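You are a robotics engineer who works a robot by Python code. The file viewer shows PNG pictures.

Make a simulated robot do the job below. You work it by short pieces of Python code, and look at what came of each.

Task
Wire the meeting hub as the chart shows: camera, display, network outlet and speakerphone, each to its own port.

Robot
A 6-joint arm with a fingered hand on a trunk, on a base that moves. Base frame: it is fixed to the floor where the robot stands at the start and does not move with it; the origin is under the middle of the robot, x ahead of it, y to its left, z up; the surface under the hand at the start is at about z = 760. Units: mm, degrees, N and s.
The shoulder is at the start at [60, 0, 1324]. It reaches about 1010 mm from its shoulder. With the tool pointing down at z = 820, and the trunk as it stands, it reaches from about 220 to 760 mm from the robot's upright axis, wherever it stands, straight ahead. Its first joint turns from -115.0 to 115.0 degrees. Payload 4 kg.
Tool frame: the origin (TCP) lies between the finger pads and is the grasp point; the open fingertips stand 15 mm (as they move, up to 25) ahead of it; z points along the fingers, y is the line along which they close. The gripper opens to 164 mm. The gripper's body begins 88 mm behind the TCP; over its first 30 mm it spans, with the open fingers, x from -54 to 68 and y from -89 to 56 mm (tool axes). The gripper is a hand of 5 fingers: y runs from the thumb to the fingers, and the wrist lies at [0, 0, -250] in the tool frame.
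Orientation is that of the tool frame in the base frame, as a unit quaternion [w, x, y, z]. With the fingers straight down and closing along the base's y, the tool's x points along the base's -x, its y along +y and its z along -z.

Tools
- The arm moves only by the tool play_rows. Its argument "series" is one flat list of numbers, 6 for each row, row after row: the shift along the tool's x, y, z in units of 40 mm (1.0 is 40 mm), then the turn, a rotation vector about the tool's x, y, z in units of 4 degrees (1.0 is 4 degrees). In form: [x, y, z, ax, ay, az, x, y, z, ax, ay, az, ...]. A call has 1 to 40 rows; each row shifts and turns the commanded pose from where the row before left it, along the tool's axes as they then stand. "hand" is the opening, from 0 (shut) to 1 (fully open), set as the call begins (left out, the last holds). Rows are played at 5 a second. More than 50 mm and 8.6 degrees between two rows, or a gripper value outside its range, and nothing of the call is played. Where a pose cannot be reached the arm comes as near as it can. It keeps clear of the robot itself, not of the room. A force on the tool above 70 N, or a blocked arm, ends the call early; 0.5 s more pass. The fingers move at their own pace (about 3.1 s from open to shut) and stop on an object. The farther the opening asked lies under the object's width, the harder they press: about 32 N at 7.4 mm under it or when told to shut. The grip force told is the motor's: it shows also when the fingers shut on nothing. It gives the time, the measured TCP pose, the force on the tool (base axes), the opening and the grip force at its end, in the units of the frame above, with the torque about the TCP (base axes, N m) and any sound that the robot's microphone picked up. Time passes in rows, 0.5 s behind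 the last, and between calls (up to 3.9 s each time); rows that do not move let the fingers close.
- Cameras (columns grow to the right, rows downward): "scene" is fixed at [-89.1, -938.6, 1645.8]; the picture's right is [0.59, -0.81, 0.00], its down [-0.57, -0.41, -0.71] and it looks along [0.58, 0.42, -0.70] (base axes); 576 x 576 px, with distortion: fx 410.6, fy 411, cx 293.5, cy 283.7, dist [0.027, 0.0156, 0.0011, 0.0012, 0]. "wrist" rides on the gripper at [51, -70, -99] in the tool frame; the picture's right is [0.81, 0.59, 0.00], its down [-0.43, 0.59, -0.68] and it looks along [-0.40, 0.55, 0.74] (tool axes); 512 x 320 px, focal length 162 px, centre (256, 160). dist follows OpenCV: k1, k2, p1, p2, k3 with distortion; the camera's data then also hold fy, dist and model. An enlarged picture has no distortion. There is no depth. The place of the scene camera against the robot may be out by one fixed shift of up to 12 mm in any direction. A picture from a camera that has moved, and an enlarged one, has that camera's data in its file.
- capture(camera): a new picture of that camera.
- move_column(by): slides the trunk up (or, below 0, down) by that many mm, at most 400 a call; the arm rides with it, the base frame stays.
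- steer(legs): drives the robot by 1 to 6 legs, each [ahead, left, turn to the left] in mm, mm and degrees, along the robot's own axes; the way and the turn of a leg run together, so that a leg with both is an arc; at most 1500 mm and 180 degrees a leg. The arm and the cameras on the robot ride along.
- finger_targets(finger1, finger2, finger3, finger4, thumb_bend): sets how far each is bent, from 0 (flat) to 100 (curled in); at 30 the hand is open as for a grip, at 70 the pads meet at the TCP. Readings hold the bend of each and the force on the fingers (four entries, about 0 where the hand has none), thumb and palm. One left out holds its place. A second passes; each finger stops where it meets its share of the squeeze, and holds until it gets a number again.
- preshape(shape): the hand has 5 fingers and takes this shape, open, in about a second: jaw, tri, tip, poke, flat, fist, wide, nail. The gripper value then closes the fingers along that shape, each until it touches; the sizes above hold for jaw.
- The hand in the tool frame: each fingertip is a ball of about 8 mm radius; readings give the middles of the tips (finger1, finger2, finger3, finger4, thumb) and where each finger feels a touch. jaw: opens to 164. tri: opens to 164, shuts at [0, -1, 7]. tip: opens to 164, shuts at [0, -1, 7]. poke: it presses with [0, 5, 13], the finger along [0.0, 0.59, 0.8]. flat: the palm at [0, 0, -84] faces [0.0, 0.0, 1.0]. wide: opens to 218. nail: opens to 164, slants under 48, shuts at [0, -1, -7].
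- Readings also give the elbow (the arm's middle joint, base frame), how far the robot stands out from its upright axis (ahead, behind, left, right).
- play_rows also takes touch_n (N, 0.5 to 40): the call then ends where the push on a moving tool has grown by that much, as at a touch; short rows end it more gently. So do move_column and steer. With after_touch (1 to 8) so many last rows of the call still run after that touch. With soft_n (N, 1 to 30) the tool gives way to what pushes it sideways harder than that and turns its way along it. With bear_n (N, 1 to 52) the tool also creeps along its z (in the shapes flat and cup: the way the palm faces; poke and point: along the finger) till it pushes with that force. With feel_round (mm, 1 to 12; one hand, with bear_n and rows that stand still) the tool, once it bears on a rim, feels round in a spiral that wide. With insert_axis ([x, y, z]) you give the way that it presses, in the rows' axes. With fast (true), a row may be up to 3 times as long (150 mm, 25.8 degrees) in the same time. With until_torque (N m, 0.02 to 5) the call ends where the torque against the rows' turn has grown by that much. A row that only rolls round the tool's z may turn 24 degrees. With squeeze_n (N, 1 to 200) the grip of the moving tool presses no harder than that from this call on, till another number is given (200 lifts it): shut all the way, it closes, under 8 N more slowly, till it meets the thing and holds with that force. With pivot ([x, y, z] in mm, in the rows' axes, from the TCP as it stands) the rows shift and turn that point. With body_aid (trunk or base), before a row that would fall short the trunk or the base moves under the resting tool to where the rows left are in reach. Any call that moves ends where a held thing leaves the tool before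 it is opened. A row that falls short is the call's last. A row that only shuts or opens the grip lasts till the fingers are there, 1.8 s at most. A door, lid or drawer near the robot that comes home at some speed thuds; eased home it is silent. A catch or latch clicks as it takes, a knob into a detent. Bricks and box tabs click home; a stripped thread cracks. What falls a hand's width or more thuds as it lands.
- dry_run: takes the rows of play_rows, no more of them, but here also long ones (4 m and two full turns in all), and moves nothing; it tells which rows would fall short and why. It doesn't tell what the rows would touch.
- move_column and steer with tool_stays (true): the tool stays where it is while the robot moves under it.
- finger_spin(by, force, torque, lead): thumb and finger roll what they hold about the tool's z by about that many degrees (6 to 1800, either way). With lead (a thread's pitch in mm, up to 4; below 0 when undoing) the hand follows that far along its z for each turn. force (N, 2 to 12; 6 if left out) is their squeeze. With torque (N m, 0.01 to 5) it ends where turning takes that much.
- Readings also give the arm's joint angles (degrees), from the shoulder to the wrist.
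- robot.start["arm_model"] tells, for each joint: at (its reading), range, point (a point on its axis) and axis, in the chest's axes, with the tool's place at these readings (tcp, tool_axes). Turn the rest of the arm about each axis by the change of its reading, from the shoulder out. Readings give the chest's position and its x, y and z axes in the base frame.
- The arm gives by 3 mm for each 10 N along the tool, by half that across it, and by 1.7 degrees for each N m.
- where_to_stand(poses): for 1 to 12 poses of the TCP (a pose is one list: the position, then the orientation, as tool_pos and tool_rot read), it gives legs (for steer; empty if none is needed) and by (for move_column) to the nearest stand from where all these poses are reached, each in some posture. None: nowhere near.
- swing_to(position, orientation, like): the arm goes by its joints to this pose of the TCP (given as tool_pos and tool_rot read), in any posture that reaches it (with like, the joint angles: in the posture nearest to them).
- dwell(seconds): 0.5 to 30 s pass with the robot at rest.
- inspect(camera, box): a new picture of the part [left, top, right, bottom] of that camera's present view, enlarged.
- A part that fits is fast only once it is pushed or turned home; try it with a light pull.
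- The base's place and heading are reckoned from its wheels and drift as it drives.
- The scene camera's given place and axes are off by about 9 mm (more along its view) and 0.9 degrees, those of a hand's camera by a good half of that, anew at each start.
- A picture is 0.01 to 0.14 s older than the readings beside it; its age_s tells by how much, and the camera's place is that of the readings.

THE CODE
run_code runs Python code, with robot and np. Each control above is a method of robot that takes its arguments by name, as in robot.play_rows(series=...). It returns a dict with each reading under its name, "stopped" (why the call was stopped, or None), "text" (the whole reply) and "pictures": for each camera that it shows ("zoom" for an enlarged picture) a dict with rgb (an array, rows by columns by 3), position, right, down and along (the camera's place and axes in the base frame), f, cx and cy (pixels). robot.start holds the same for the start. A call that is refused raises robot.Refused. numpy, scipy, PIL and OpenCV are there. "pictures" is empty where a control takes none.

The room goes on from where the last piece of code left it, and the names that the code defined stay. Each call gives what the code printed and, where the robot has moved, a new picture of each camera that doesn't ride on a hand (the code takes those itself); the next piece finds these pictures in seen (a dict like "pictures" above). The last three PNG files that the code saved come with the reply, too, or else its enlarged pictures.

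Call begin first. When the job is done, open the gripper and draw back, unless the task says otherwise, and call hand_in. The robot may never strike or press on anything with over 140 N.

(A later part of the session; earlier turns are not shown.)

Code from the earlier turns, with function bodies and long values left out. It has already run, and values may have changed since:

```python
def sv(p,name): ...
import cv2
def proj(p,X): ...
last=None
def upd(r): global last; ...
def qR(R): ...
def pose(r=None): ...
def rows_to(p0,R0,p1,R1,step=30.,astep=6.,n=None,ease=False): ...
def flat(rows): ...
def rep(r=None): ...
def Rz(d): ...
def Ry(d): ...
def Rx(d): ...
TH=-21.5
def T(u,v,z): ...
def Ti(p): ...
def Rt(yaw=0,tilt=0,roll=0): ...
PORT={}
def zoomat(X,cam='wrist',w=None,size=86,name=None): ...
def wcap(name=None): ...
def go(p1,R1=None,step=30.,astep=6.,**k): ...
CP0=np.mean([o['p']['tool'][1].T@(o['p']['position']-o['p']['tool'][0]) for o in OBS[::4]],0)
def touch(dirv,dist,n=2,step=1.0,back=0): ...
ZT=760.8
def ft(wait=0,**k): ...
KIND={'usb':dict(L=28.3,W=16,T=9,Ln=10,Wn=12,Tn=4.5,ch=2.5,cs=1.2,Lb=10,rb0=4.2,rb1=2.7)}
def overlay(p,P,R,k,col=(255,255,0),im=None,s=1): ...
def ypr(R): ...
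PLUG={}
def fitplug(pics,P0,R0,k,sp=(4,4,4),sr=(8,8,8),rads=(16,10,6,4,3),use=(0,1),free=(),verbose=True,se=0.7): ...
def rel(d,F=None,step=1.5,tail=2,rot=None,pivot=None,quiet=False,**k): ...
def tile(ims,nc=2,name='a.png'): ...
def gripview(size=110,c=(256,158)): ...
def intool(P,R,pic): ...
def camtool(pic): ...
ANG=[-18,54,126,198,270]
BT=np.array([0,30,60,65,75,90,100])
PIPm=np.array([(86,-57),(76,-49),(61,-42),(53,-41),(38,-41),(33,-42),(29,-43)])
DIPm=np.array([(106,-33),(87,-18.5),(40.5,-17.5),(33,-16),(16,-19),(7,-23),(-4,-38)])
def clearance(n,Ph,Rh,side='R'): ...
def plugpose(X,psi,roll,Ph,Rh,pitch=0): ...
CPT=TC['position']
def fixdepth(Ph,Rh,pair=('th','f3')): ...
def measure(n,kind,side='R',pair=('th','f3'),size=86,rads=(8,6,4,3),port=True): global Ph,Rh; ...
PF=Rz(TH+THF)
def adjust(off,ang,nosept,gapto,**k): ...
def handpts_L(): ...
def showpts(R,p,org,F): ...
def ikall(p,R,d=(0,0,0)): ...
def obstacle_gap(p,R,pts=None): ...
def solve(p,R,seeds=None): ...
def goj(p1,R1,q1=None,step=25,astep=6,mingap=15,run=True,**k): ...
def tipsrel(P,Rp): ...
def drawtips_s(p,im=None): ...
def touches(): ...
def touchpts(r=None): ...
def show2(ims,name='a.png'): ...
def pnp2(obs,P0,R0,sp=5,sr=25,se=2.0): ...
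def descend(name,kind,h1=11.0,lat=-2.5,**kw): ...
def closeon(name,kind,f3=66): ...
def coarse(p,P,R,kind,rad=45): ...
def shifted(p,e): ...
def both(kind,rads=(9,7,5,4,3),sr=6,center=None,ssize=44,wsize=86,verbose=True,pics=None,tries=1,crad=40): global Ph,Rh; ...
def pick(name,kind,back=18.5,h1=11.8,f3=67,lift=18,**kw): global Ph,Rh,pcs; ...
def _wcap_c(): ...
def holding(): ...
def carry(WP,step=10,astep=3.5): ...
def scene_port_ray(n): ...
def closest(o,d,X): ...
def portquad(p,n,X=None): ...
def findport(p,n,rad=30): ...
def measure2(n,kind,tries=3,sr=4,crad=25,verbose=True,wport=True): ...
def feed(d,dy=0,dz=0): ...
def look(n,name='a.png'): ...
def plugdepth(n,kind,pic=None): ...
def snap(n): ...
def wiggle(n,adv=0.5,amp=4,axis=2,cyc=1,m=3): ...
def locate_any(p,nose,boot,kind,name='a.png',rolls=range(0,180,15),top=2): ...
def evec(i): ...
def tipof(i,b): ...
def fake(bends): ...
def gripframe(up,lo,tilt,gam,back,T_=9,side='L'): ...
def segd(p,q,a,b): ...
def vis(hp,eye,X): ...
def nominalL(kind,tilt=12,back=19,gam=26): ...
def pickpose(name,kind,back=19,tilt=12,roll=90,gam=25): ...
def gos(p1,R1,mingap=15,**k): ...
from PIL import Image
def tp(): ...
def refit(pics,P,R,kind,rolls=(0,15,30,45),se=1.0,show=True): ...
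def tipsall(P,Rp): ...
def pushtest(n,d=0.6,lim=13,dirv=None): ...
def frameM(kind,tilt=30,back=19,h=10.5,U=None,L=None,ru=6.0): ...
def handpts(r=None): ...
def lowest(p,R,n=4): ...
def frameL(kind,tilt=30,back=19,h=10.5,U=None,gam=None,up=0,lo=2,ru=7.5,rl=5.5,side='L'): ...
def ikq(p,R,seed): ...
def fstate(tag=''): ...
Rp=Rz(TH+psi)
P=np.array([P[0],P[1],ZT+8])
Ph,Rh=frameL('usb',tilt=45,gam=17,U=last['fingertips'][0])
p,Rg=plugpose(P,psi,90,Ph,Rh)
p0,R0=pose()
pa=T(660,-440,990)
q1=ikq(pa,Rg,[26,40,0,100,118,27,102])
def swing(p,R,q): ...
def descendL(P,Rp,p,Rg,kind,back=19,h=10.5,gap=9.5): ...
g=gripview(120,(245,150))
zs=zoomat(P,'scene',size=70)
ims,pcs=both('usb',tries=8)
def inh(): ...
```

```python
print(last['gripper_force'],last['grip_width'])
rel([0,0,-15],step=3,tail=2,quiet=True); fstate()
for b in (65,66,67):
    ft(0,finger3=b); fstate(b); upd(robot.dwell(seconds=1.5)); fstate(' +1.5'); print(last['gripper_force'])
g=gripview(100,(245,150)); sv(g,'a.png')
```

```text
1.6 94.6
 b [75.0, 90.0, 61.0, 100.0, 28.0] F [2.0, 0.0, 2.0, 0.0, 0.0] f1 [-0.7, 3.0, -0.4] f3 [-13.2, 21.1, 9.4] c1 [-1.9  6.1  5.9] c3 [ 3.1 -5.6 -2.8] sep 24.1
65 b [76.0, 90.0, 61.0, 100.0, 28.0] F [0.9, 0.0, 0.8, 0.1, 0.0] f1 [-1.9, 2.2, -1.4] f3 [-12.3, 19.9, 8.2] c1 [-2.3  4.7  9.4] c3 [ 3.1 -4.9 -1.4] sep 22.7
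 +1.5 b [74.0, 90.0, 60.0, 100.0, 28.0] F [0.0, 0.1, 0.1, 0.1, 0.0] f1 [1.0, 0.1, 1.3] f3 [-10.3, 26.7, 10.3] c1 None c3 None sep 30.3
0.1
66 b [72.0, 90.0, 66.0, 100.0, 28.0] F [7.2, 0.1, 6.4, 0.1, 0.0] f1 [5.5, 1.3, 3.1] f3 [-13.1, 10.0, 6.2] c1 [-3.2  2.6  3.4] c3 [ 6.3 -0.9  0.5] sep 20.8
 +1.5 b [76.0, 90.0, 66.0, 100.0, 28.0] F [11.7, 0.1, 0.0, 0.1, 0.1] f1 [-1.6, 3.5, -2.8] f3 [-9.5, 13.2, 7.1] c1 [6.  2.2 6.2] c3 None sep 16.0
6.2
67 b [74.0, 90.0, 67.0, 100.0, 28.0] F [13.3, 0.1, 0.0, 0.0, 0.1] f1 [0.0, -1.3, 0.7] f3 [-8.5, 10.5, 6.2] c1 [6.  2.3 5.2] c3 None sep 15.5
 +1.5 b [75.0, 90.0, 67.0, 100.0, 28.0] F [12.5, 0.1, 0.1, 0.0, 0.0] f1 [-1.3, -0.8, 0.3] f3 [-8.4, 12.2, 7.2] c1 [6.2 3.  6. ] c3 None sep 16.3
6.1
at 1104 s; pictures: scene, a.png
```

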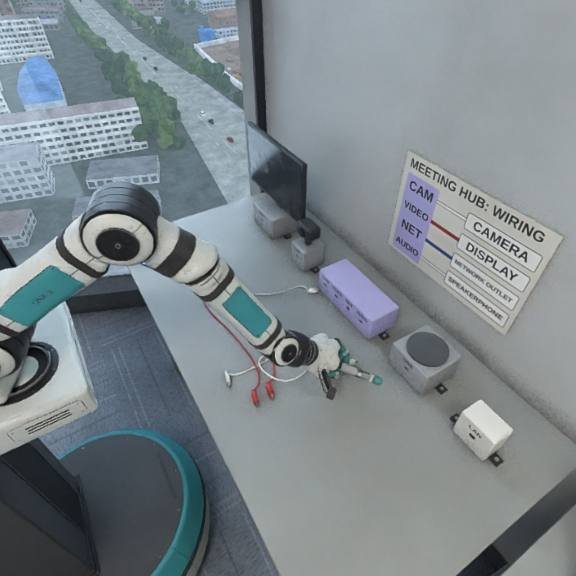

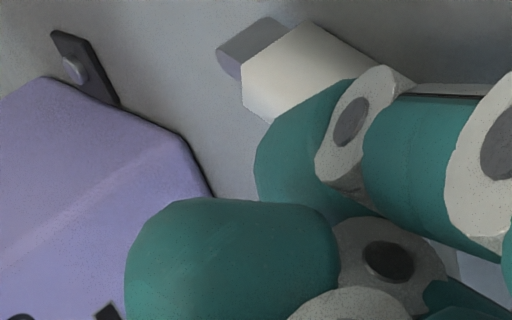

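```python
rel([0,0,10],step=2,quiet=True); ft(0.5,finger3=55); rel([0,0,45],step=10,quiet=True); ft(1,finger1=74); fstate()
w=wcap(); g=zoomat(P,'wrist',w=w,size=86); zs=zoomat(P,'scene',size=50); show2([g['rgb'],zs['rgb']])
```

```text
b [74.0, 90.0, 55.0, 100.0, 28.0] F [0.0, 0.1, 0.1, 0.0, 0.1] f1 [1.1, -0.3, 0.4] f3 [-23.0, 30.6, 5.8] c1 None c3 None sep 39.6
at 1111 s; pictures: scene, a.png
```

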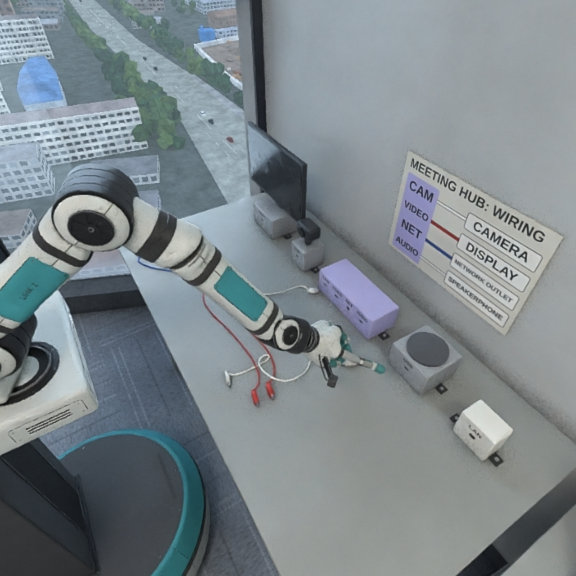

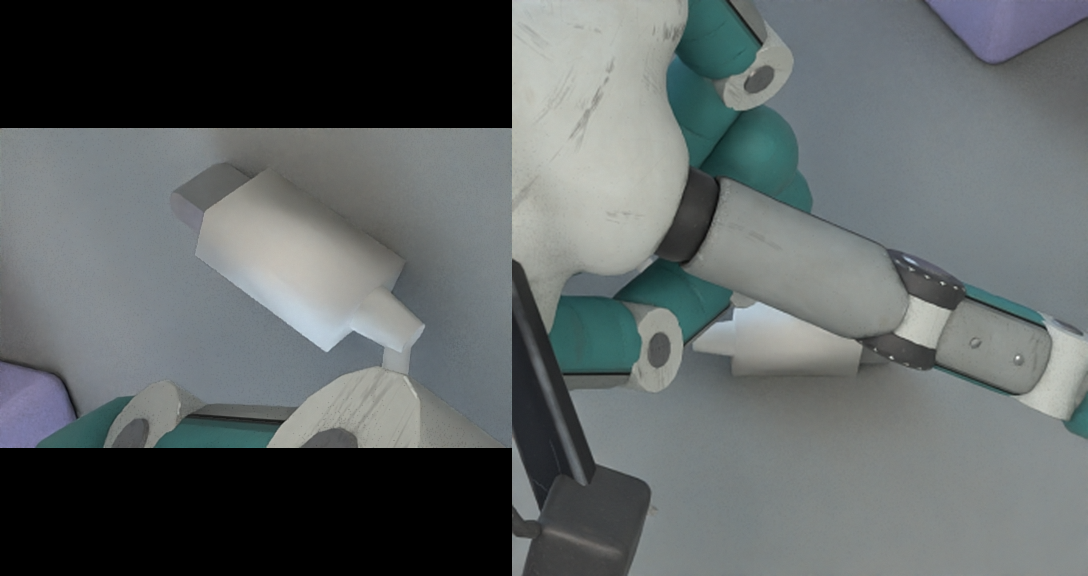

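```python
P,R=locate_any(g,(186,190-128),(414,340-128),'usb',name=None,rolls=(75,90,105))
P,R=refit([g],P,R,'usb',rolls=(80,90,100),show=False); PLUG['w2a']=(P,R)
rel([0,0,50],step=15,quiet=True)
ft(1,finger1=30,finger3=30); ft(5,finger2=30); ft(5,finger4=30,thumb_bend=30)
upd(robot.preshape(shape='tip')); upd(robot.play_rows(series=[0]*6*12,hand=24/164,squeeze_n=5)); tp()
psi=ypr(R)[0]; Rp=Rz(TH+psi); P=np.array([P[0],P[1],ZT+8])
Rg=Rt(psi+180); pa=P+Rp@[-19,0,0]+[0,0,130]; q1=ikq(pa,Rg,[18,50,0,70,0,60,100]); goj(pa,Rg,q1=q1,mingap=12)
```

```text
(103, 108) [ 732.2 -468.7  769.2] [-31.8   0.3  88.6]
(103, 108) [ 732.2 -468.7  769.1] [-31.8   0.3  88.6]
(103, 108) [ 732.  -468.9  769.5] [-31.6   0.4  89.3]
(109, 104) [array([ 732.5, -468.6,  768.9])] [-31.7   0.4  88.8]
tip 24.7 [0.0, 65.0, 64.0, 0.0, 64.0] [[111.7, -36.3, -9.2], [10.7, 15.0, 5.4], [-12.3, 16.9, 6.6], [-110.9, -35.7, -8.3], [-0.1, -20.4, 7.3]] [0.0, 0.0, 0.0, 0.0, 0.0, 0.0]
goj to [ 18.  53.   0.  58.  -0.  69. 103.] rows 25 gap (np.float64(42.3), 'f1tip', 'devices')
t 1138.7 pos [498.0, -689.4, 900.6] F [-0.32, -0.06, 0.34] T [-0.01, 0.04, 0.01] stop None J [18.6, 52.2, 0.0, 58.3, -0.1, 69.7, 102.7]
   err [-0.4 -0.2  1.8]
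at 1139 s; pictures: scene
```

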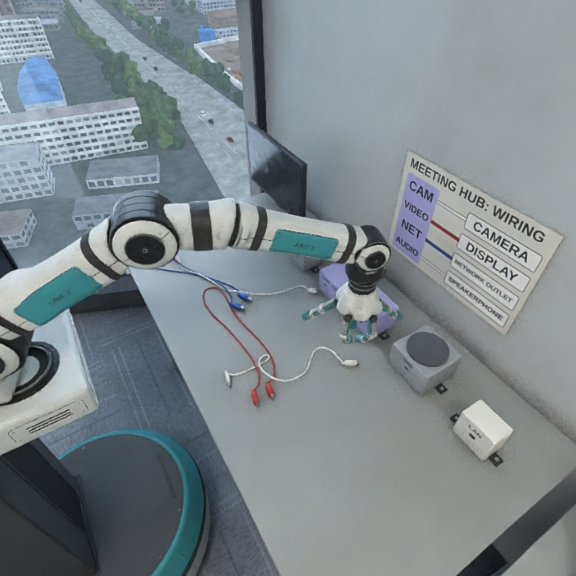

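```python
def tstate(tag=''):
    t=touchpts(); f=last['fingertips']
    print(tag,last['shape'],'w',last['grip_width'],'gf',last['gripper_force'],'b',last['bend'],'F',last['finger forces'][:5],'tips',f[1],f[2],f[4],'touch',t)
def down3(P,Rp,Rg,back=19,pt=(0,-2.2,7)):
    X=np.array([P[0],P[1],ZT])+Rp@[-back,0,0]
    gos(X+[0,0,40]-Rg@np.array(pt),Rg,step=12,quiet=True,mingap=5)
    go(X+[0,0,26]-Rg@np.array(pt),Rg,step=5,tail=3,quiet=True); p,R=pose(); m=Rp.T@(p+R@np.array(pt)-X)
    rel([-m[0],-m[1],0],Rp,tail=1,quiet=True); rel([0,0,13-m[2]],step=2,touch_n=3,tail=1,quiet=True)
    if not last['stopped']: touch([0,0,-1],6,n=2.2,step=0.5)
    print(tipsall(P,Rp)[[1,2,4]],last['finger forces'],touchpts())
down3(P,Rp,Rg)
g=gripview(120,(256,150)); zs=zoomat(P,'scene',size=70); show2([g['rgb'],zs['rgb']])
```

```text
Traceback (most recent call last):
  File "code147", line 11, in <module>
    down3(P,Rp,Rg)
    ~~~~~^^^^^^^^^
  File "code147", line 6, in down3
    gos(X+[0,0,40]-Rg@np.array(pt),Rg,step=12,quiet=True,mingap=5)
    ~~~^^^^^^^^^^^^^^^^^^^^^^^^^^^^^^^^^^^^^^^^^^^^^^^^^^^^^^^^^^^
  File "code103", line 5, in gos
    if g[0]<mingap: raise RuntimeError(f'too near {g}')
                    ^^^^^^^^^^^^^^^^^^^^^^^^^^^^^^^^^^^
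RuntimeError: too near (np.float64(-10.0), 'f1dip', 'devices')
at 1139 s; pictures: none, as the robot has not moved
```

```python
z1=zoomat(T(840,-660,800),'scene',size=150,name='a.png'); z2=zoomat(T(840,60,800),'scene',size=130,name='b.png')
def drawbox(p,b,im):
    V=[T(u,v,z) for u in b[0:2] for v in b[2:4] for z in b[4:6]]; U=[proj(p,x) for x in V]
    for i in range(8):
        for j in (1,2,4):
            if not i&j: cv2.line(im,tuple(int(round(c)) for c in U[i]),tuple(int(round(c)) for c in U[i|j]),(255,255,0),1)
BOX={'hub':(811,901,-416,-190,ZT,841),'spk':(810,900,-609,-519,ZT,841),'LAN':(809,879,-799,-729,ZT,841),'cambase':(812,882,-96,-26,ZT,841),'dispbase':(813,903,108,228,ZT,841),'camhead':(820,885,-92,-32,840,925),'screen':(858,885,-8,345,868,1100)}
ims=[]
for z_ in (z1,z2):
    im=z_['rgb'].copy()
    for b in BOX.values(): drawbox(z_,b,im)
    ims.append(im)
tile(ims)
```

```text
at 1139 s; pictures: b.png, a.png
```

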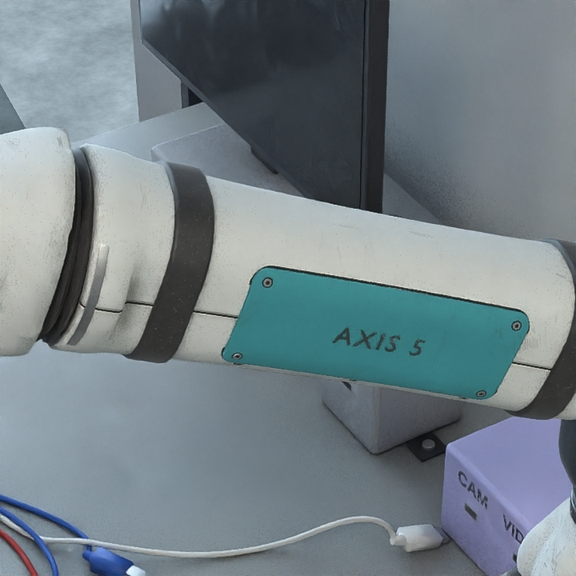

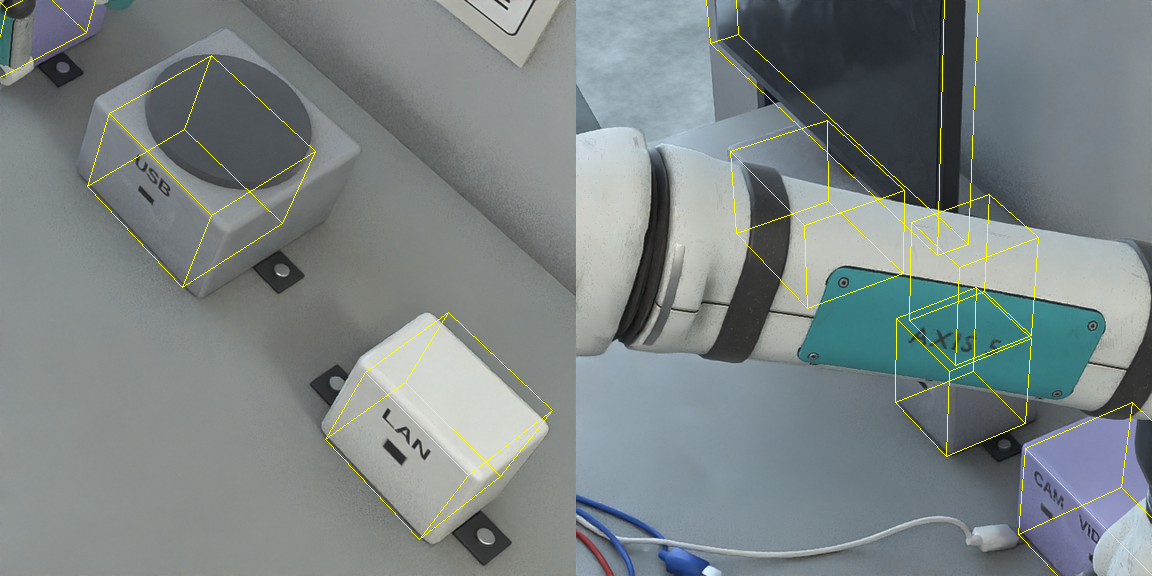

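```python
BOX.update({'spk':(810,930,-624,-504,ZT,846),'LAN':(809,869,-804,-724,ZT,841),'cambase':(812,895,-98,-24,ZT,841),'dispbase':(813,905,90,246,ZT,841),'table':(335,1100,-950,395,700,ZT),'wall':(985,1200,-2000,2000,0,2500)})
def obstacle_gap(p,R,pts=None,skip=()):
    worst=(1e9,None)
    for k,(q,rad) in (pts or handpts()).items():
        X=Ti(p+R@q)
        for n,b in BOX.items():
            if n in skip: continue
            d=np.linalg.norm(np.maximum(0,np.maximum(np.array(b[::2])-X,X-np.array(b[1::2]))))-rad
            if d<worst[0]: worst=(round(float(d),1),k,n)
    return worst
down3(P,Rp,Rg)
g=gripview(120,(256,150)); zs=zoomat(P,'scene',size=70); show2([g['rgb'],zs['rgb']])
```

```text
t 1147.0 pos [498.1, -690.3, 776.0] F [-1.2, -0.7, 1.5] T [0.03, -0.01, -0.01] stop None J [18.9, 61.5, 0.0, 60.0, 0.2, 58.3, 102.3]
[[ -7.7 -15.9   9.7]
 [-30.7 -17.8   8.5]
 [-18.8  18.5   9.8]] [0.0, 0.0, 0.0, 0.1, 0.9, 0.1] [None, None, None, None, [0.0, -21.1, 16.1]]
at 1147 s; pictures: scene, a.png
```

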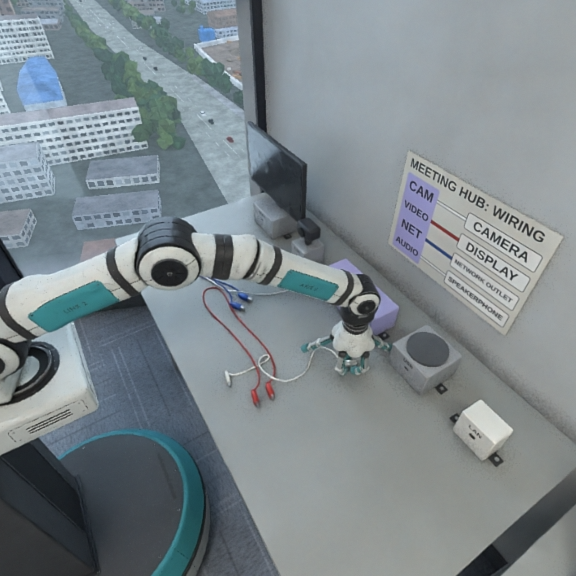

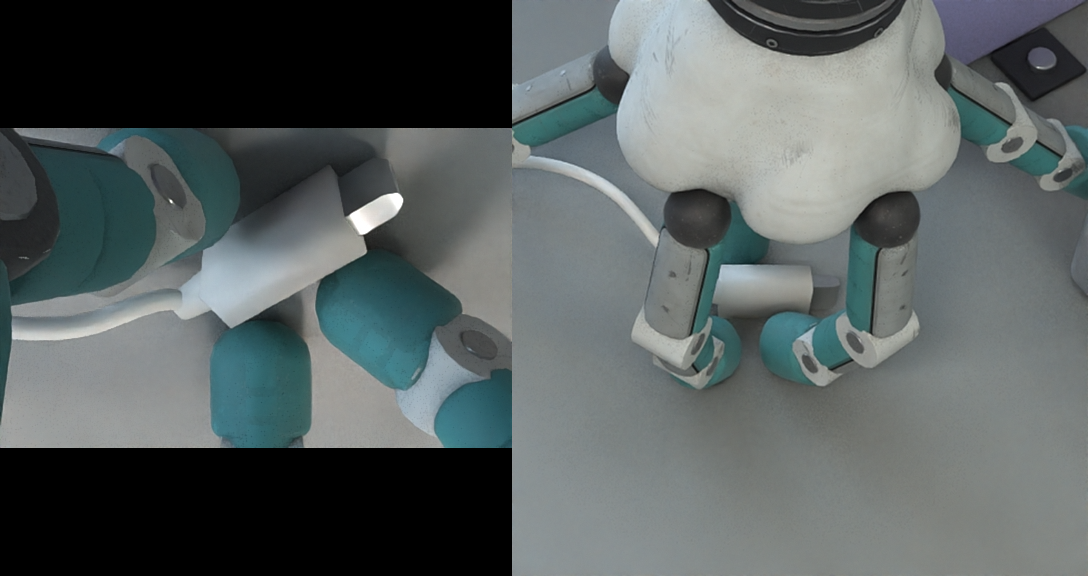

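```python
upd(robot.play_rows(series=[0]*6*10,hand=2/164,squeeze_n=5)); tstate('closed'); print(last['mean force'])
rel([0,0,6],step=1.5,quiet=True); rel([0,0,14],step=3,tail=3,quiet=True); tstate('lifted')
Ph,Rh=np.array([19,-1.5,8.5]),Rt(180).T@Rz(TH)@Rx(90)
ims,pcs=both('usb',tries=4); show2(ims); print(Ph,Rh.round(2).tolist())
```

```text
closed tip w 8.3 gf 5.4 b [23.0, 68.0, 68.0, 23.0, 68.0] F [0.1, 2.6, 4.3, 0.0, 5.1] tips [7.2, 9.9, 6.1] [-7.1, 9.9, 7.1] [-0.1, -10.8, 6.7] touch [None, [5.9, 5.2, 6.0], [-6.7, 6.4, 9.3], None, [-0.2, -5.6, 7.6]]
[-0.1, 0.11, 1.64]
lifted tip w 8.2 gf 4.9 b [23.0, 68.0, 68.0, 23.0, 68.0] F [0.1, 2.6, 2.8, 0.0, 4.3] tips [7.0, 10.5, 6.6] [-7.1, 9.9, 7.1] [-0.1, -10.8, 6.7] touch [None, [5.7, 5.4, 6.4], [-5.9, 5.5, 6.7], None, [0.2, -4.8, 7.1]]
fit (169, 161) ypr [-31.5  -0.3  91.4] change [1.3 0.1 0.3] touch in plug [array([-16. ,  -0.3,   6.2]), array([-27.6,  -0.5,   6.3]), array([-21.5,  -1.2,  -3.9])] tool z in plug [  -0. -100.    2.] ff [0.1, 2.6, 2.8, 0.0, 4.3, 0.1]
[21.7 -0.9  5.9] [[1.0, -0.0, 0.0], [-0.0, 0.02, 1.0], [-0.0, -1.0, 0.02]]
at 1153 s; pictures: scene, a.png
```

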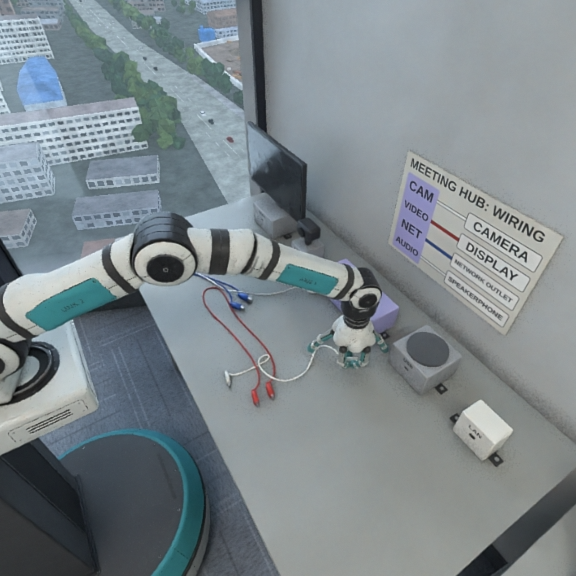

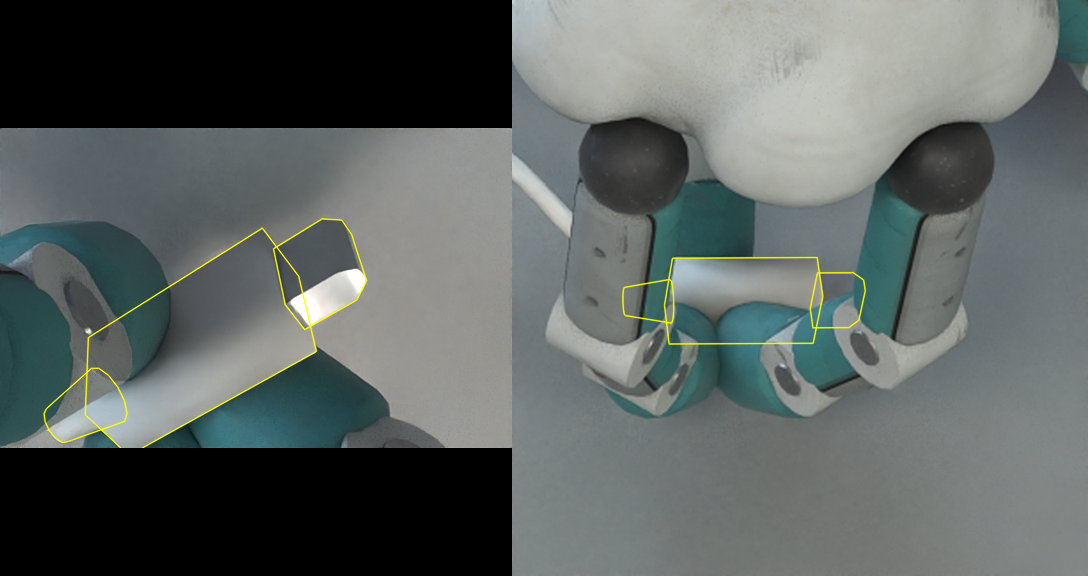

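```python
Ph=np.array([21.2,0.3,7.7]); PIN=np.array([0,0.3,7.0])
def RP(phi,yaw=0): return Rz(TH+yaw)@Ry(phi)@Rz(-TH)@Rt(180)
def pinpose(X,R): return np.array(X)-R@PIN
R5=RP(5); print((Rz(-TH)@R5).round(2).tolist())
pt=pinpose(T(770,-201,834),R5); print(ikall(pt,R5),obstacle_gap(pt+PF@[12,0,0],R5))
p0,R0=pose(); go(p0+[0,0,50],R0,step=10,quiet=True)
gos(pinpose(T(680,-380,850),RP(0,-15)),RP(0,-15),step=12,quiet=True,mingap=5)
gos(pinpose(T(690,-201,840),RP(0)),RP(0),step=12,quiet=True,mingap=5)
gos(pt,R5,step=8,quiet=True,mingap=3,touch_n=4); tstate()
touch(PF[:,0],16,n=2.2,step=0.5); tstate()
g=gripview(140,(270,140)); zs=zoomat(T(811,-201,830),'scene',size=70); show2([g['rgb'],zs['rgb']])
```

```text
[[1.0, 0.0, -0.09], [0.0, -1.0, -0.0], [-0.09, -0.0, -1.0]]
[[-3.0, 66.0, 0.0, 42.0, -180.0, -77.0, -87.0, 0], [-3.0, 66.0, 0.0, 42.0, 0.0, 77.0, 93.0, 0]] (8.7, 'f2dip', 'hub')
 tip w 7.7 gf 4.9 b [23.0, 68.0, 68.0, 23.0, 68.0] F [0.1, 2.8, 3.1, 0.0, 4.5] tips [6.9, 10.8, 6.1] [-6.8, 10.0, 7.2] [0.1, -12.0, 7.5] touch [None, [5.9, 4.8, 6.7], [-5.5, 4.3, 7.0], None, [0.2, -5.5, 7.4]]
t 1169.4 pos [654.7, -474.2, 839.8] F [-0.5, 0.7, 0.5] T [0.03, -0.02, 0.02] stop stopped in row 26: the force on the tool changed by as much as was asked; the commanded pose now lies on the row's line, as far along as the tool got J [-2.7, 69.0, 0.0, 36.6, 0.3, 79.0, 92.3]
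 tip w 8.2 gf 5.0 b [23.0, 68.0, 68.0, 23.0, 68.0] F [0.1, 3.0, 3.1, 0.0, 5.0] tips [6.9, 10.8, 6.1] [-6.7, 9.7, 5.8] [0.1, -12.0, 7.5] touch [None, [5.3, 4.8, 6.0], [-5.6, 4.7, 7.1], None, [0.0, -4.9, 7.1]]
at 1169 s; pictures: scene, a.png
```

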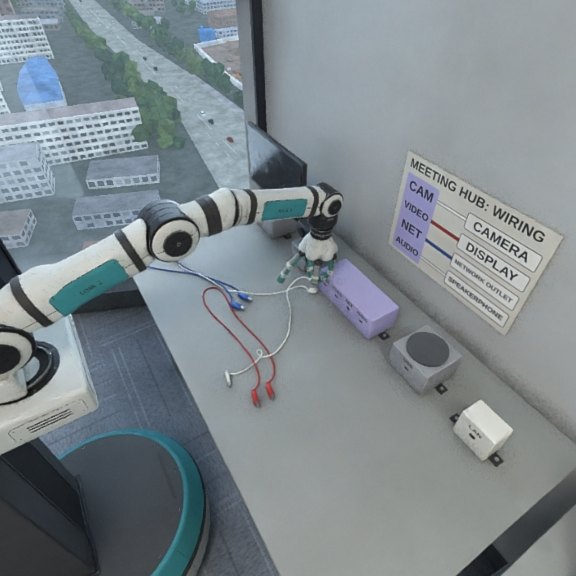

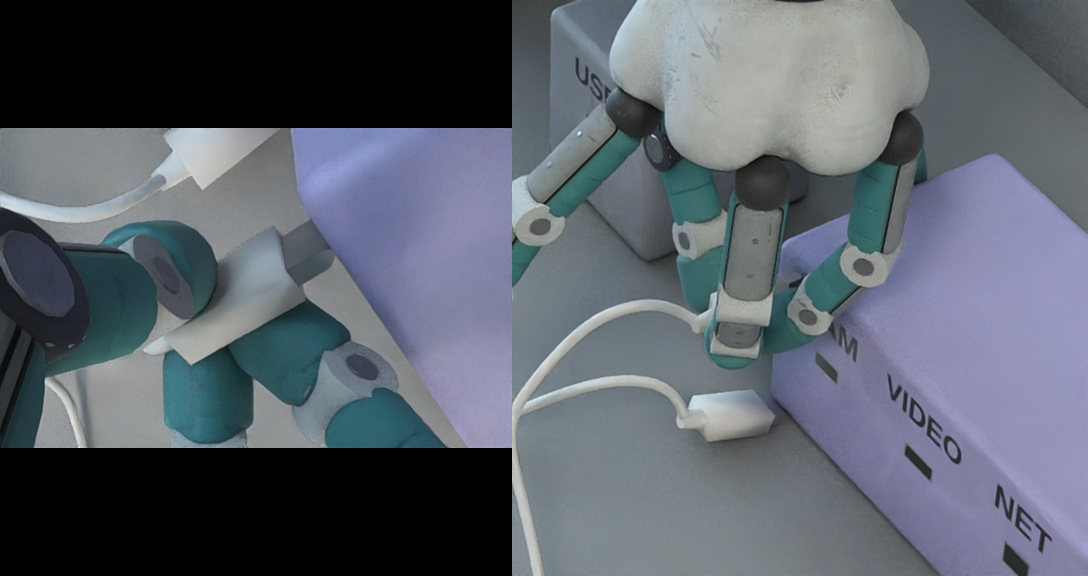

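```python
def rows_path(PS):
    rows=[]
    for a,b in zip(PS,PS[1:]): rows+=rows_to(*a,*b,n=1)
    return rows
def arc(a0,a1,phi0,phi1,cx,cy,pre=0.,n=16,**k):
    p0,R0=pose(); X0=p0+R0@PIN; PS=[(p0,R0)]
    f=lambda a:np.array([-(cx*np.cos(np.radians(a))+cy*np.sin(np.radians(a))),0,cx*np.sin(np.radians(a))-cy*np.cos(np.radians(a))])
    for s in np.linspace(0,1,n+1):
        a=a0+(a1-a0)*s; R=PF@Ry((phi1-phi0)*s)@PF.T@R0; X=X0+PF@(f(a)-f(a0)+[pre,0,0]); PS.append((X-R@PIN,R))
    upd(robot.play_rows(series=flat(rows_path(PS)+[[0]*6]*3),**k)); rep(); print(PF.T@np.array(last['mean force']))
rel([1.0,0,0],PF,tail=3,quiet=True); print(PF.T@np.array(last['mean force']))
arc(5,35,5,-8,30.2,5.05,pre=0.3); tstate()
g=gripview(140,(270,140)); zs=zoomat(T(811,-201,830),'scene',size=70); show2([g['rgb'],zs['rgb']])
```

```text
[-2.5 -0.1 -0.2]
t 1174.8 pos [656.3, -475.2, 855.0] F [-2.0, 0.7, -0.3] T [0.02, 0.01, 0.03] stop None J [-2.9, 54.5, 0.0, 61.1, -0.3, 56.4, 92.5]
[-2.1 -0.1 -0.3]
 tip w 7.8 gf 5.0 b [23.0, 68.0, 68.0, 23.0, 68.0] F [0.0, 2.7, 2.8, 0.0, 3.4] tips [6.9, 10.8, 6.1] [-6.7, 9.7, 5.8] [-0.3, -9.0, 6.0] touch [None, [4.3, 5.7, 5.5], [-4.9, 6.2, 6.2], None, [0.7, -3.8, 5.6]]
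at 1175 s; pictures: scene, a.png
```

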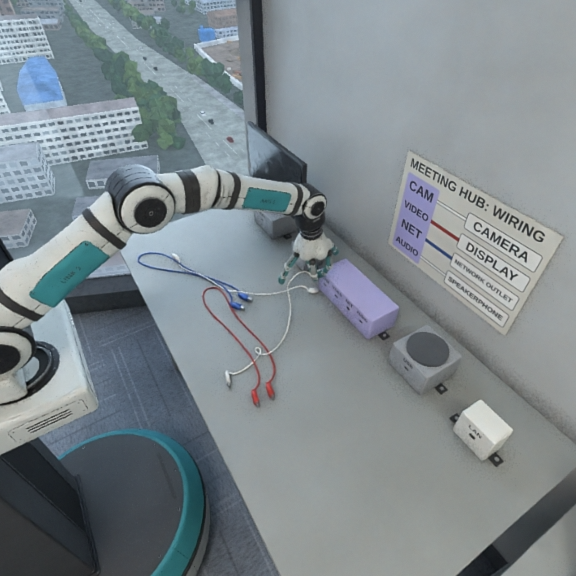

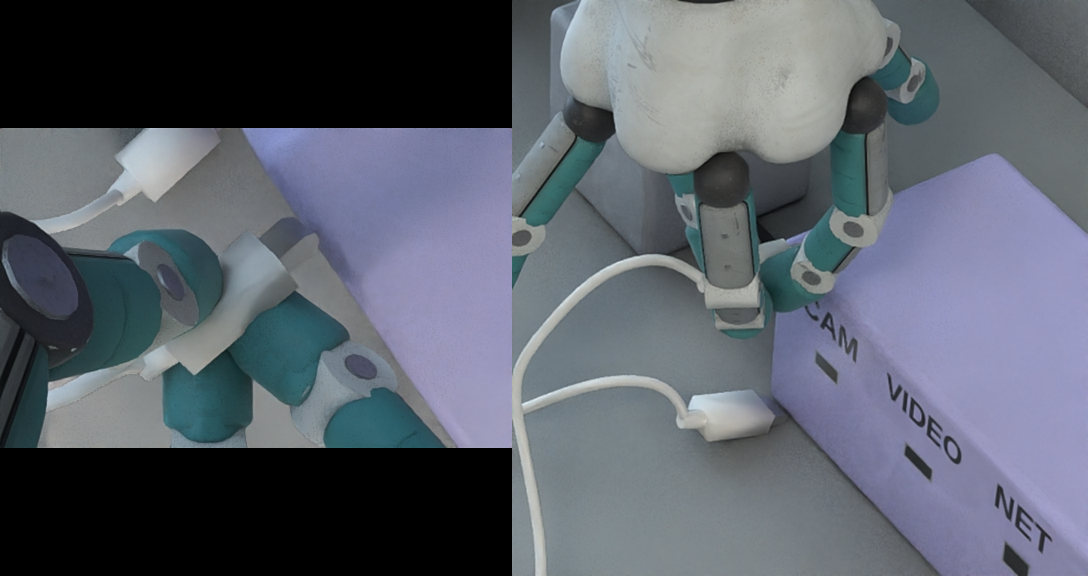

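```python
def fit3(kind,tilts,backs=(None,),pic=None,scene=None,show=True,crad=25,roll=0):
    global Ph,Rh
    k=KIND[kind]; g=pic or gripview(86,(262,146)); t,Rt_=camtool(g); C_=[]
    tp_=[q for i,q in enumerate(touchpts()) if q is not None and i in (1,2,4)]; f=np.array(last['fingertips'])
    ym=(f[4][1]+(f[1][1]+f[2][1])/2)/2+0.5; sg=np.sign(Rh[1,2]); sx=fit3.sx
    for tl in tilts:
      for bk in backs:
        n=np.array([sx*np.cos(np.radians(tl)),0,np.sin(np.radians(tl))]); zt=np.array([0,sg,0.]); R0=np.array([n,np.cross(zt,n),zt]).T
        P0=np.array([0,ym,7])+n*(bk or 19); Pw,Rw=t+Rt_@P0,Rt_@R0
        e=coarse(g,Pw,Rw,kind,crad)[0]
        try: P1,R1,_=fitplug([g],Pw+e,Rw,k,sp=(1.5,1.5,1.5),sr=(4,4,4),rads=(8,6,4,3),verbose=False)
        except ValueError: continue
        C_.append((fitplug.q[1],fitplug.q[0],P1,R1))
    C_.sort(key=lambda c:-c[0]); q=C_[0]; Ph2,Rh2=intool(q[2],q[3],g)
    d=(Ph2-CPT)/np.linalg.norm(Ph2-CPT); M=np.array([0,ym,7.]); Ph2=Ph2+d*((M-Ph2)@Rh2[:,2])/(d@Rh2[:,2])
    Ph,Rh=Ph2,Rh2; n=Rh[:,0]
    print([c[:2] for c in C_[:4]],'tilt',round(np.degrees(np.arctan2(n[2],sx*n[0])),1),'ny',round(np.degrees(np.arcsin(n[1])),1),'zt',Rh[:,2].round(2).tolist(),'pinch in plug',Rh.T@(M-Ph),'Ph',Ph)
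    fit3.im=overlay(g,q[2],q[3],k); fit3.g=g
    if show: Image.fromarray(fit3.im).save('a.png')
fit3.sx=1
fit3('usb',(10,20,30,40),(17,20))
```

```text
[(95, 98), (95, 98), (92, 101), (56, 63)] tilt 19.6 ny 0.2 zt [-0.01, 1.0, 0.01] pinch in plug [-18.7   1.5  -0. ] Ph [17.1  1.2 14.7]
at 1175 s; pictures: a.png
```

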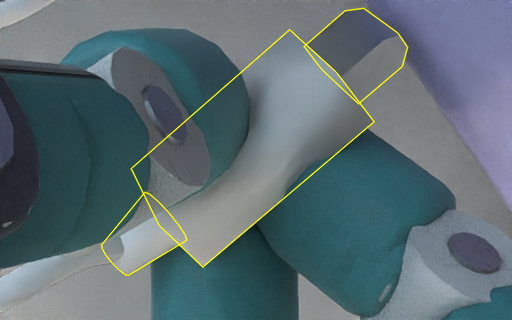

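```python
rel([-4,0,0],PF,step=2,quiet=True)
go(pinpose(T(778,-203,824),RP(4)),RP(4),step=4,astep=2,quiet=True,touch_n=3)
touch(PF[:,0],10,n=2.2,step=0.5); upd(robot.dwell(seconds=0.5)); print(PF.T@np.array(last['mean force']),Ti(pose()[0]+pose()[1]@PIN),touchpts())
rel([0.6,0,0],PF,tail=3,quiet=True); print(PF.T@np.array(last['mean force']))
arc(24,48,4,-8,27.7,3.6,pre=0.0); tstate()
fit3('usb',(35,45,55,65),(16,19))
```

```text
t 1181.6 pos [655.2, -477.6, 830.8] F [-0.7, 1.1, 0.1] T [-0.04, 0.03, 0.05] stop stopped in row 15: the force on the tool changed by as much as was asked; the commanded pose now lies on the row's line, as far along as the tool got J [-2.5, 69.0, 0.0, 37.7, 0.1, 77.0, 92.2]
[-2.   0.9  0.7] [ 784.2 -204.9  823.8] [[85.9, -21.1, -15.5], [1.9, 6.7, 5.8], [-3.2, 7.2, 5.8], None, [0.0, -4.7, 5.5]]
[-2.8  1.   0.9]
t 1187.2 pos [660.2, -479.9, 841.4] F [-1.65, 0.92, -0.15] T [0.03, 0.03, 0.0] stop None J [-2.6, 56.4, 0.0, 59.8, -0.2, 55.9, 92.5]
[-1.9  0.2 -0.1]
 tip w 6.1 gf 5.0 b [23.0, 69.0, 69.0, 23.0, 69.0] F [0.0, 3.2, 3.9, 0.0, 4.2] tips [5.6, 9.4, 6.2] [-7.3, 9.8, 5.5] [-0.5, -9.7, 6.2] touch [None, [3.2, 6.1, 6.1], [-3.5, 5.9, 5.9], None, [0.0, -6.0, 6.8]]
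[(70, 80), (70, 81), (69, 82), (47, 59)] tilt 48.4 ny 2.4 zt [-0.02, 1.0, -0.04] pinch in plug [-18.3   3.7   0. ] Ph [ 9.4  1.3 23.1]
at 1187 s; pictures: scene, a.png
```

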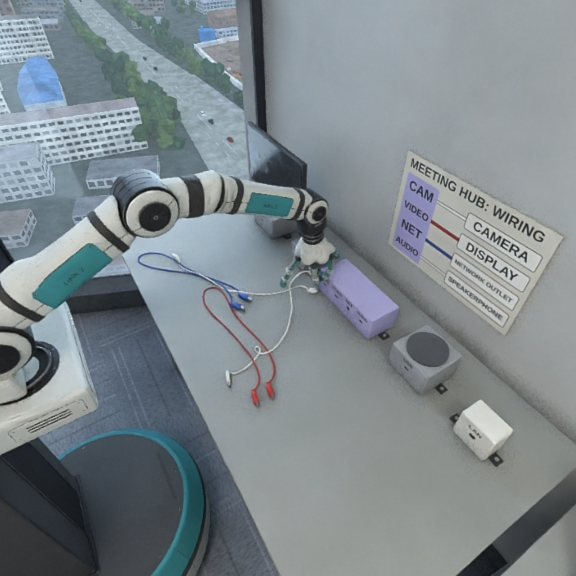

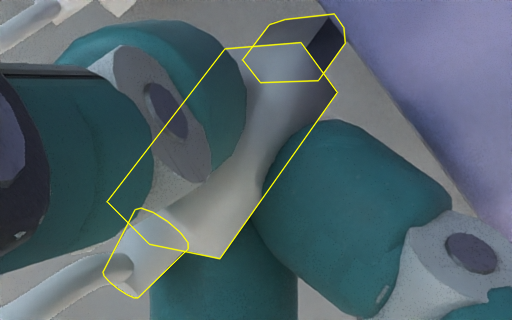

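```python
rel([-4,0,0],PF,step=2,quiet=True)
go(pinpose(T(787,-202,838),RP(2)),RP(2),step=3,astep=2,quiet=True,touch_n=3,tail=3); print(last['joint angles'],Ti(pose()[0]+pose()[1]@PIN))
# reach of the nose corner at a=50: 27.3cos+1.4sin
reach=27.3*np.cos(np.radians(50))+1.4*np.sin(np.radians(50)); u=Ti(pose()[0]+pose()[1]@PIN)[0]; print(reach,u)
rel([811.3-reach-u+0.5,0,0],PF,step=0.7,tail=3,quiet=True); print(PF.T@np.array(last['mean force']),touchpts())
arc(50,60,2,-10,27.3,1.4,pre=0.5,n=12); tstate()
fit3('usb',(55,65,75,85),(16,19))
```

```text
[-2.8, 66.2, 0.0, 40.8, 0.0, 74.7, 92.6] [ 789.3 -202.   838. ]
18.620563964809094 789.3323736844602
[-1.6  0.  -0.1] [None, None, [-3.4, 5.8, 6.2], None, [-0.8, -5.0, 5.4]]
t 1195.7 pos [665.5, -479.0, 847.4] F [-0.92, 0.08, -0.12] T [0.0, 0.01, 0.0] stop None J [-3.0, 55.2, 0.0, 61.3, -0.9, 53.4, 93.1]
[-0.9 -0.3 -0.1]
 tip w 7.8 gf 5.2 b [23.0, 69.0, 69.0, 23.0, 69.0] F [0.1, 0.1, 3.8, 0.0, 4.0] tips [7.1, 8.8, 6.0] [-6.4, 8.7, 4.9] [-0.5, -10.0, 5.7] touch [None, None, [-3.3, 6.6, 5.8], None, [0.7, -5.5, 6.3]]
[(72, 75), (71, 75), (41, 54), (39, 54)] tilt 67.1 ny -0.6 zt [-0.03, 1.0, 0.02] pinch in plug [-17.3   3.2  -0. ] Ph [ 3.8 -0.4 24.2]
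at 1196 s; pictures: scene, a.png
```

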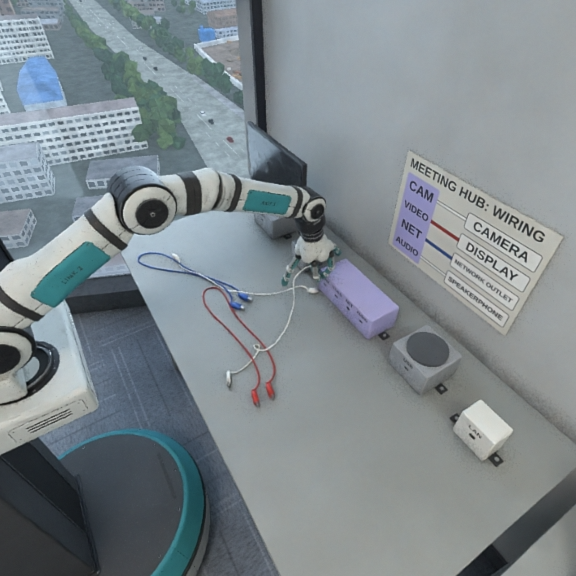

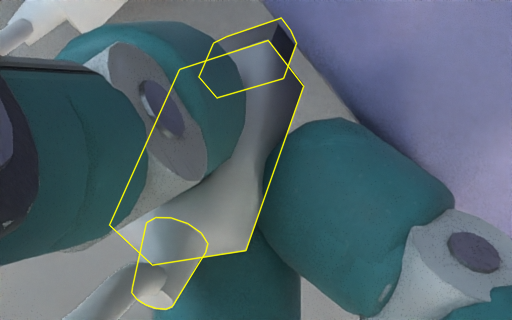

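```python
rel([-10,0,0],PF,step=2,quiet=True)
gos(pinpose(T(690,-300,840),RP(-10)),RP(-10),step=10,quiet=True,mingap=5)
gos(pinpose(T(670,-380,805),RP(-10)),RP(-10),step=10,quiet=True,mingap=5)
for sq in (9,14,20):
    upd(robot.play_rows(series=[0]*6*7,hand=0,squeeze_n=sq)); tstate(sq)
fit3('usb',(60,70,80),(16,18))
```

```text
9 tip w 7.2 gf 8.8 b [27.0, 69.0, 69.0, 27.0, 69.0] F [0.1, 6.3, 4.9, 0.0, 6.8] tips [5.8, 9.1, 4.7] [-7.3, 8.7, 5.8] [-0.1, -9.1, 5.6] touch [None, [3.4, 6.3, 5.8], [-3.5, 5.4, 6.2], None, [0.2, -5.2, 5.9]]
14 tip w 6.3 gf 13.9 b [27.0, 69.0, 69.0, 27.0, 69.0] F [0.1, 9.4, 7.9, 0.0, 11.1] tips [5.8, 9.1, 4.7] [-6.8, 9.1, 5.7] [-0.1, -9.1, 5.6] touch [None, [4.0, 5.3, 6.2], [-3.8, 6.7, 6.5], None, [-0.4, -4.7, 7.0]]
20 tip w 7.2 gf 19.8 b [27.0, 70.0, 70.0, 27.0, 69.0] F [0.0, 13.4, 11.8, 0.1, 16.6] tips [5.8, 9.1, 4.7] [-6.8, 9.1, 5.7] [-0.1, -9.1, 5.6] touch [None, [4.1, 5.0, 4.9], [-3.7, 4.7, 5.0], None, [0.0, -5.2, 6.0]]
[(66, 74), (66, 74), (32, 48), (31, 45)] tilt 62.5 ny 0.5 zt [-0.02, 1.0, 0.0] pinch in plug [-17.2   3.1  -0. ] Ph [ 5.2  0.6 23.7]
at 1208 s; pictures: scene, a.png
```

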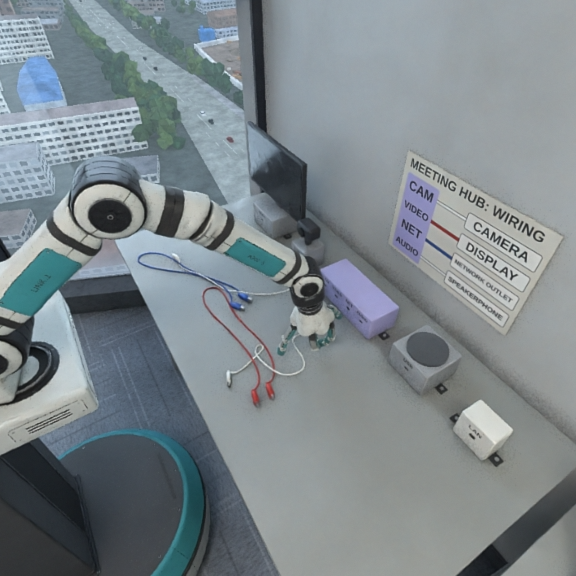

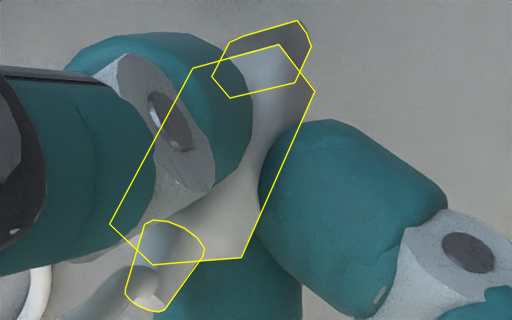

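```python
def handpts(r=None):
    r=r or last; out={}
    for i,a in enumerate(ANG):
        e=evec(i); b=r['bend'][i]; nm=['f1','f2','f3','f4','th'][i]; t=np.array(r['fingertips'][i],float)
        f=lambda M:e*np.interp(b,BT,M[:,0])+[0,0,np.interp(b,BT,M[:,1])]
        out[nm+'tip']=(t,8); out[nm+'dip']=(f(DIPm),9); out[nm+'pip']=(f(PIPm),9); out[nm+'mcp']=(e*48+[0,0,-95],9)
    for a in range(0,360,30): out[f'palm{a}']=(np.array([54*np.cos(np.radians(a)),54*np.sin(np.radians(a)),-90]),2)
    out['cam']=(CP0+[5,-7,-8],22); out['palm']=(np.array([0,0,-150.]),52); out['wrist']=(np.array([0,0,-250.]),60)
    return out
def portpose(n,kind,gap,pitch=8,roll=0,yaw=0,d=(0,0,0)):
    k=KIND[kind]; base=PF@Rz(yaw)@Ry(pitch)@Rx(roll); R=base@(Rx(180) if Rh[1,2]>0 else np.eye(3))@Rh.T
    npt=Ph+Rh@[k['Ln'],0,0]; return PORT[n]+PF@(np.array([-gap,0,0.])+d)-R@npt,R
for pitch,roll in ((8,0),(8,-2),(8,2),(10,0)):
    pp,RR=portpose('spk','usb',0,pitch,roll); print(pitch,roll,'elev',np.degrees(np.arcsin(-RR[2,2])).round(1),lowest(pp,RR,3),ikall(pp,RR))
pp,RR=portpose('spk','usb',-9,8,0); print(obstacle_gap(pp,RR,skip=('table',)))
print(last['joint angles'])
```

```text
8 0 elev 7.1 [('palm90', np.float64(5.5)), ('f2pip', np.float64(8.2)), ('f3pip', np.float64(10.6))] [[42.0, 80.0, 0.0, 54.0, -81.0, -70.0, -132.0, 0], [42.0, 80.0, 0.0, 54.0, 99.0, 70.0, 48.0, 0]]
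8 -2 elev 8.1 [('palm90', np.float64(7.2)), ('f2pip', np.float64(10.0)), ('f3pip', np.float64(10.7))] [[42.0, 79.0, 0.0, 54.0, -81.0, -70.0, -133.0, 0], [42.0, 79.0, 0.0, 54.0, 99.0, 70.0, 47.0, 0]]
8 2 elev 6.2 [('palm90', np.float64(3.8)), ('f2pip', np.float64(6.6)), ('palm60', np.float64(9.0))] [[42.0, 81.0, 0.0, 54.0, -80.0, -71.0, -130.0, 0], [42.0, 81.0, 0.0, 54.0, 100.0, 71.0, 50.0, 0]]
10 0 elev 8.9 [('palm90', np.float64(9.6)), ('f2pip', np.float64(10.4)), ('f3pip', np.float64(13.6))] [[42.0, 79.0, 0.0, 55.0, -82.0, -69.0, -130.0, 0], [42.0, 79.0, 0.0, 55.0, 98.0, 69.0, 50.0, 0]]
(9.3, 'thtip', 'spk')
[14.3, 41.7, 0.0, 91.9, 4.5, 36.5, 72.0]
at 1208 s; pictures: none, as the robot has not moved
```

```python
p0,R0=pose(); go(p0+[0,0,60],R0,step=10,quiet=True)
pp,RR=portpose('spk','usb',45,7.5,0,d=(0,0,50)); q1=ikq(pp,RR,[42,80,0,54,99,70,48])
goj(pp,RR,q1=q1,step=15,astep=4,mingap=20); tstate()
pp,RR=portpose('spk','usb',12,7.5,0,d=(0,0,15)); go(pp,RR,step=6,touch_n=3,quiet=True)
pp,RR=portpose('spk','usb',10,7.5,0); go(pp,RR,step=1.5,touch_n=3,tail=3); tstate()
g=gripview(100,(262,135)); zs=zoomat(PORT['spk']+PF@[-10,0,0],'scene',size=50); show2([g['rgb'],zs['rgb']])
```

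```text
goj to [44. 68.  0. 70. 99. 73. 43.] rows 28 gap (8.4, 'f1tip', 'spk')
Traceback (most recent call last):
  File "code158", line 3, in <module>
    goj(pp,RR,q1=q1,step=15,astep=4,mingap=20); tstate()
    ~~~^^^^^^^^^^^^^^^^^^^^^^^^^^^^^^^^^^^^^^^
  File "code68", line 28, in goj
    if g[0]<mingap: raise RuntimeError('too near')
                    ^^^^^^^^^^^^^^^^^^^^^^^^^^^^^^
RuntimeError: too near
at 1210 s; pictures: scene
```

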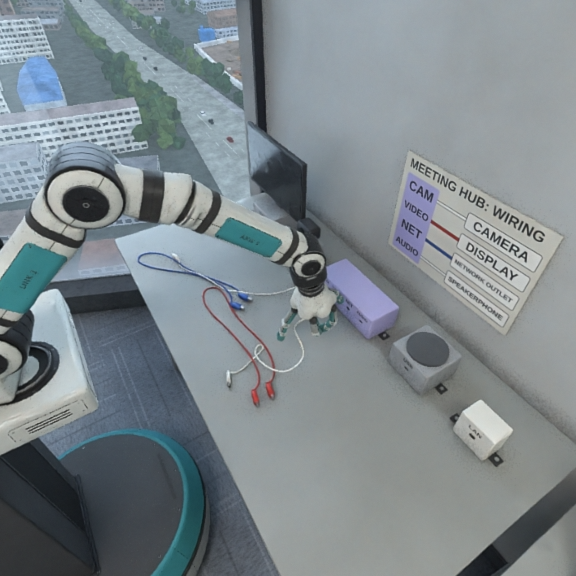

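```python
pp,RR=portpose('spk','usb',90,7.5,0,d=(0,0,50)); q1=ikq(pp,RR,[42,80,0,54,99,70,48])
goj(pp,RR,q1=q1,step=15,astep=4,mingap=20); tstate()
pp,RR=portpose('spk','usb',14,7.5,0,d=(0,0,15)); gos(pp,RR,step=6,touch_n=3,quiet=True,mingap=8)
pp,RR=portpose('spk','usb',10,7.5,0); go(pp,RR,step=1.5,touch_n=3,tail=3); tstate()
g=gripview(100,(262,135)); zs=zoomat(PORT['spk']+PF@[-10,0,0],'scene',size=50); show2([g['rgb'],zs['rgb']])
```

```text
goj to [47. 64.  0. 79. 98. 76. 39.] rows 28 gap (41.6, 'f3tip', 'table')
t 1217.2 pos [432.8, -782.1, 861.3] F [-0.05, 0.04, -0.3] T [-0.01, 0.01, -0.01] stop None J [47.3, 64.2, 0.0, 78.8, 97.8, 76.0, 39.0]
   err [ 1.7 -0.3  1. ]
 tip w 6.6 gf 19.7 b [27.0, 70.0, 70.0, 27.0, 69.0] F [0.1, 15.1, 12.6, 0.0, 17.8] tips [6.0, 7.9, 4.9] [-5.9, 7.6, 6.2] [-0.1, -9.1, 5.6] touch [None, [4.8, 5.0, 4.7], [-4.1, 4.8, 5.0], None, [0.0, -6.2, 6.9]]
t 1224.1 pos [504.6, -811.3, 809.8] F [-0.21, -0.18, 0.2] T [-0.01, 0.01, 0.02] stop None J [42.3, 78.6, 0.0, 57.2, 99.9, 71.4, 45.9]
   err [-0.8  0.1 -0.5] [ 0.1 -0.1 -0. ]
 tip w 6.5 gf 19.8 b [27.0, 70.0, 70.0, 27.0, 69.0] F [0.1, 14.8, 14.1, 0.0, 18.4] tips [6.0, 7.9, 4.9] [-6.2, 8.0, 4.9] [-0.1, -9.1, 5.6] touch [None, [4.2, 5.0, 5.4], [-4.4, 4.9, 5.6], None, [-0.4, -6.0, 6.0]]
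at 1224 s; pictures: scene, a.png
```

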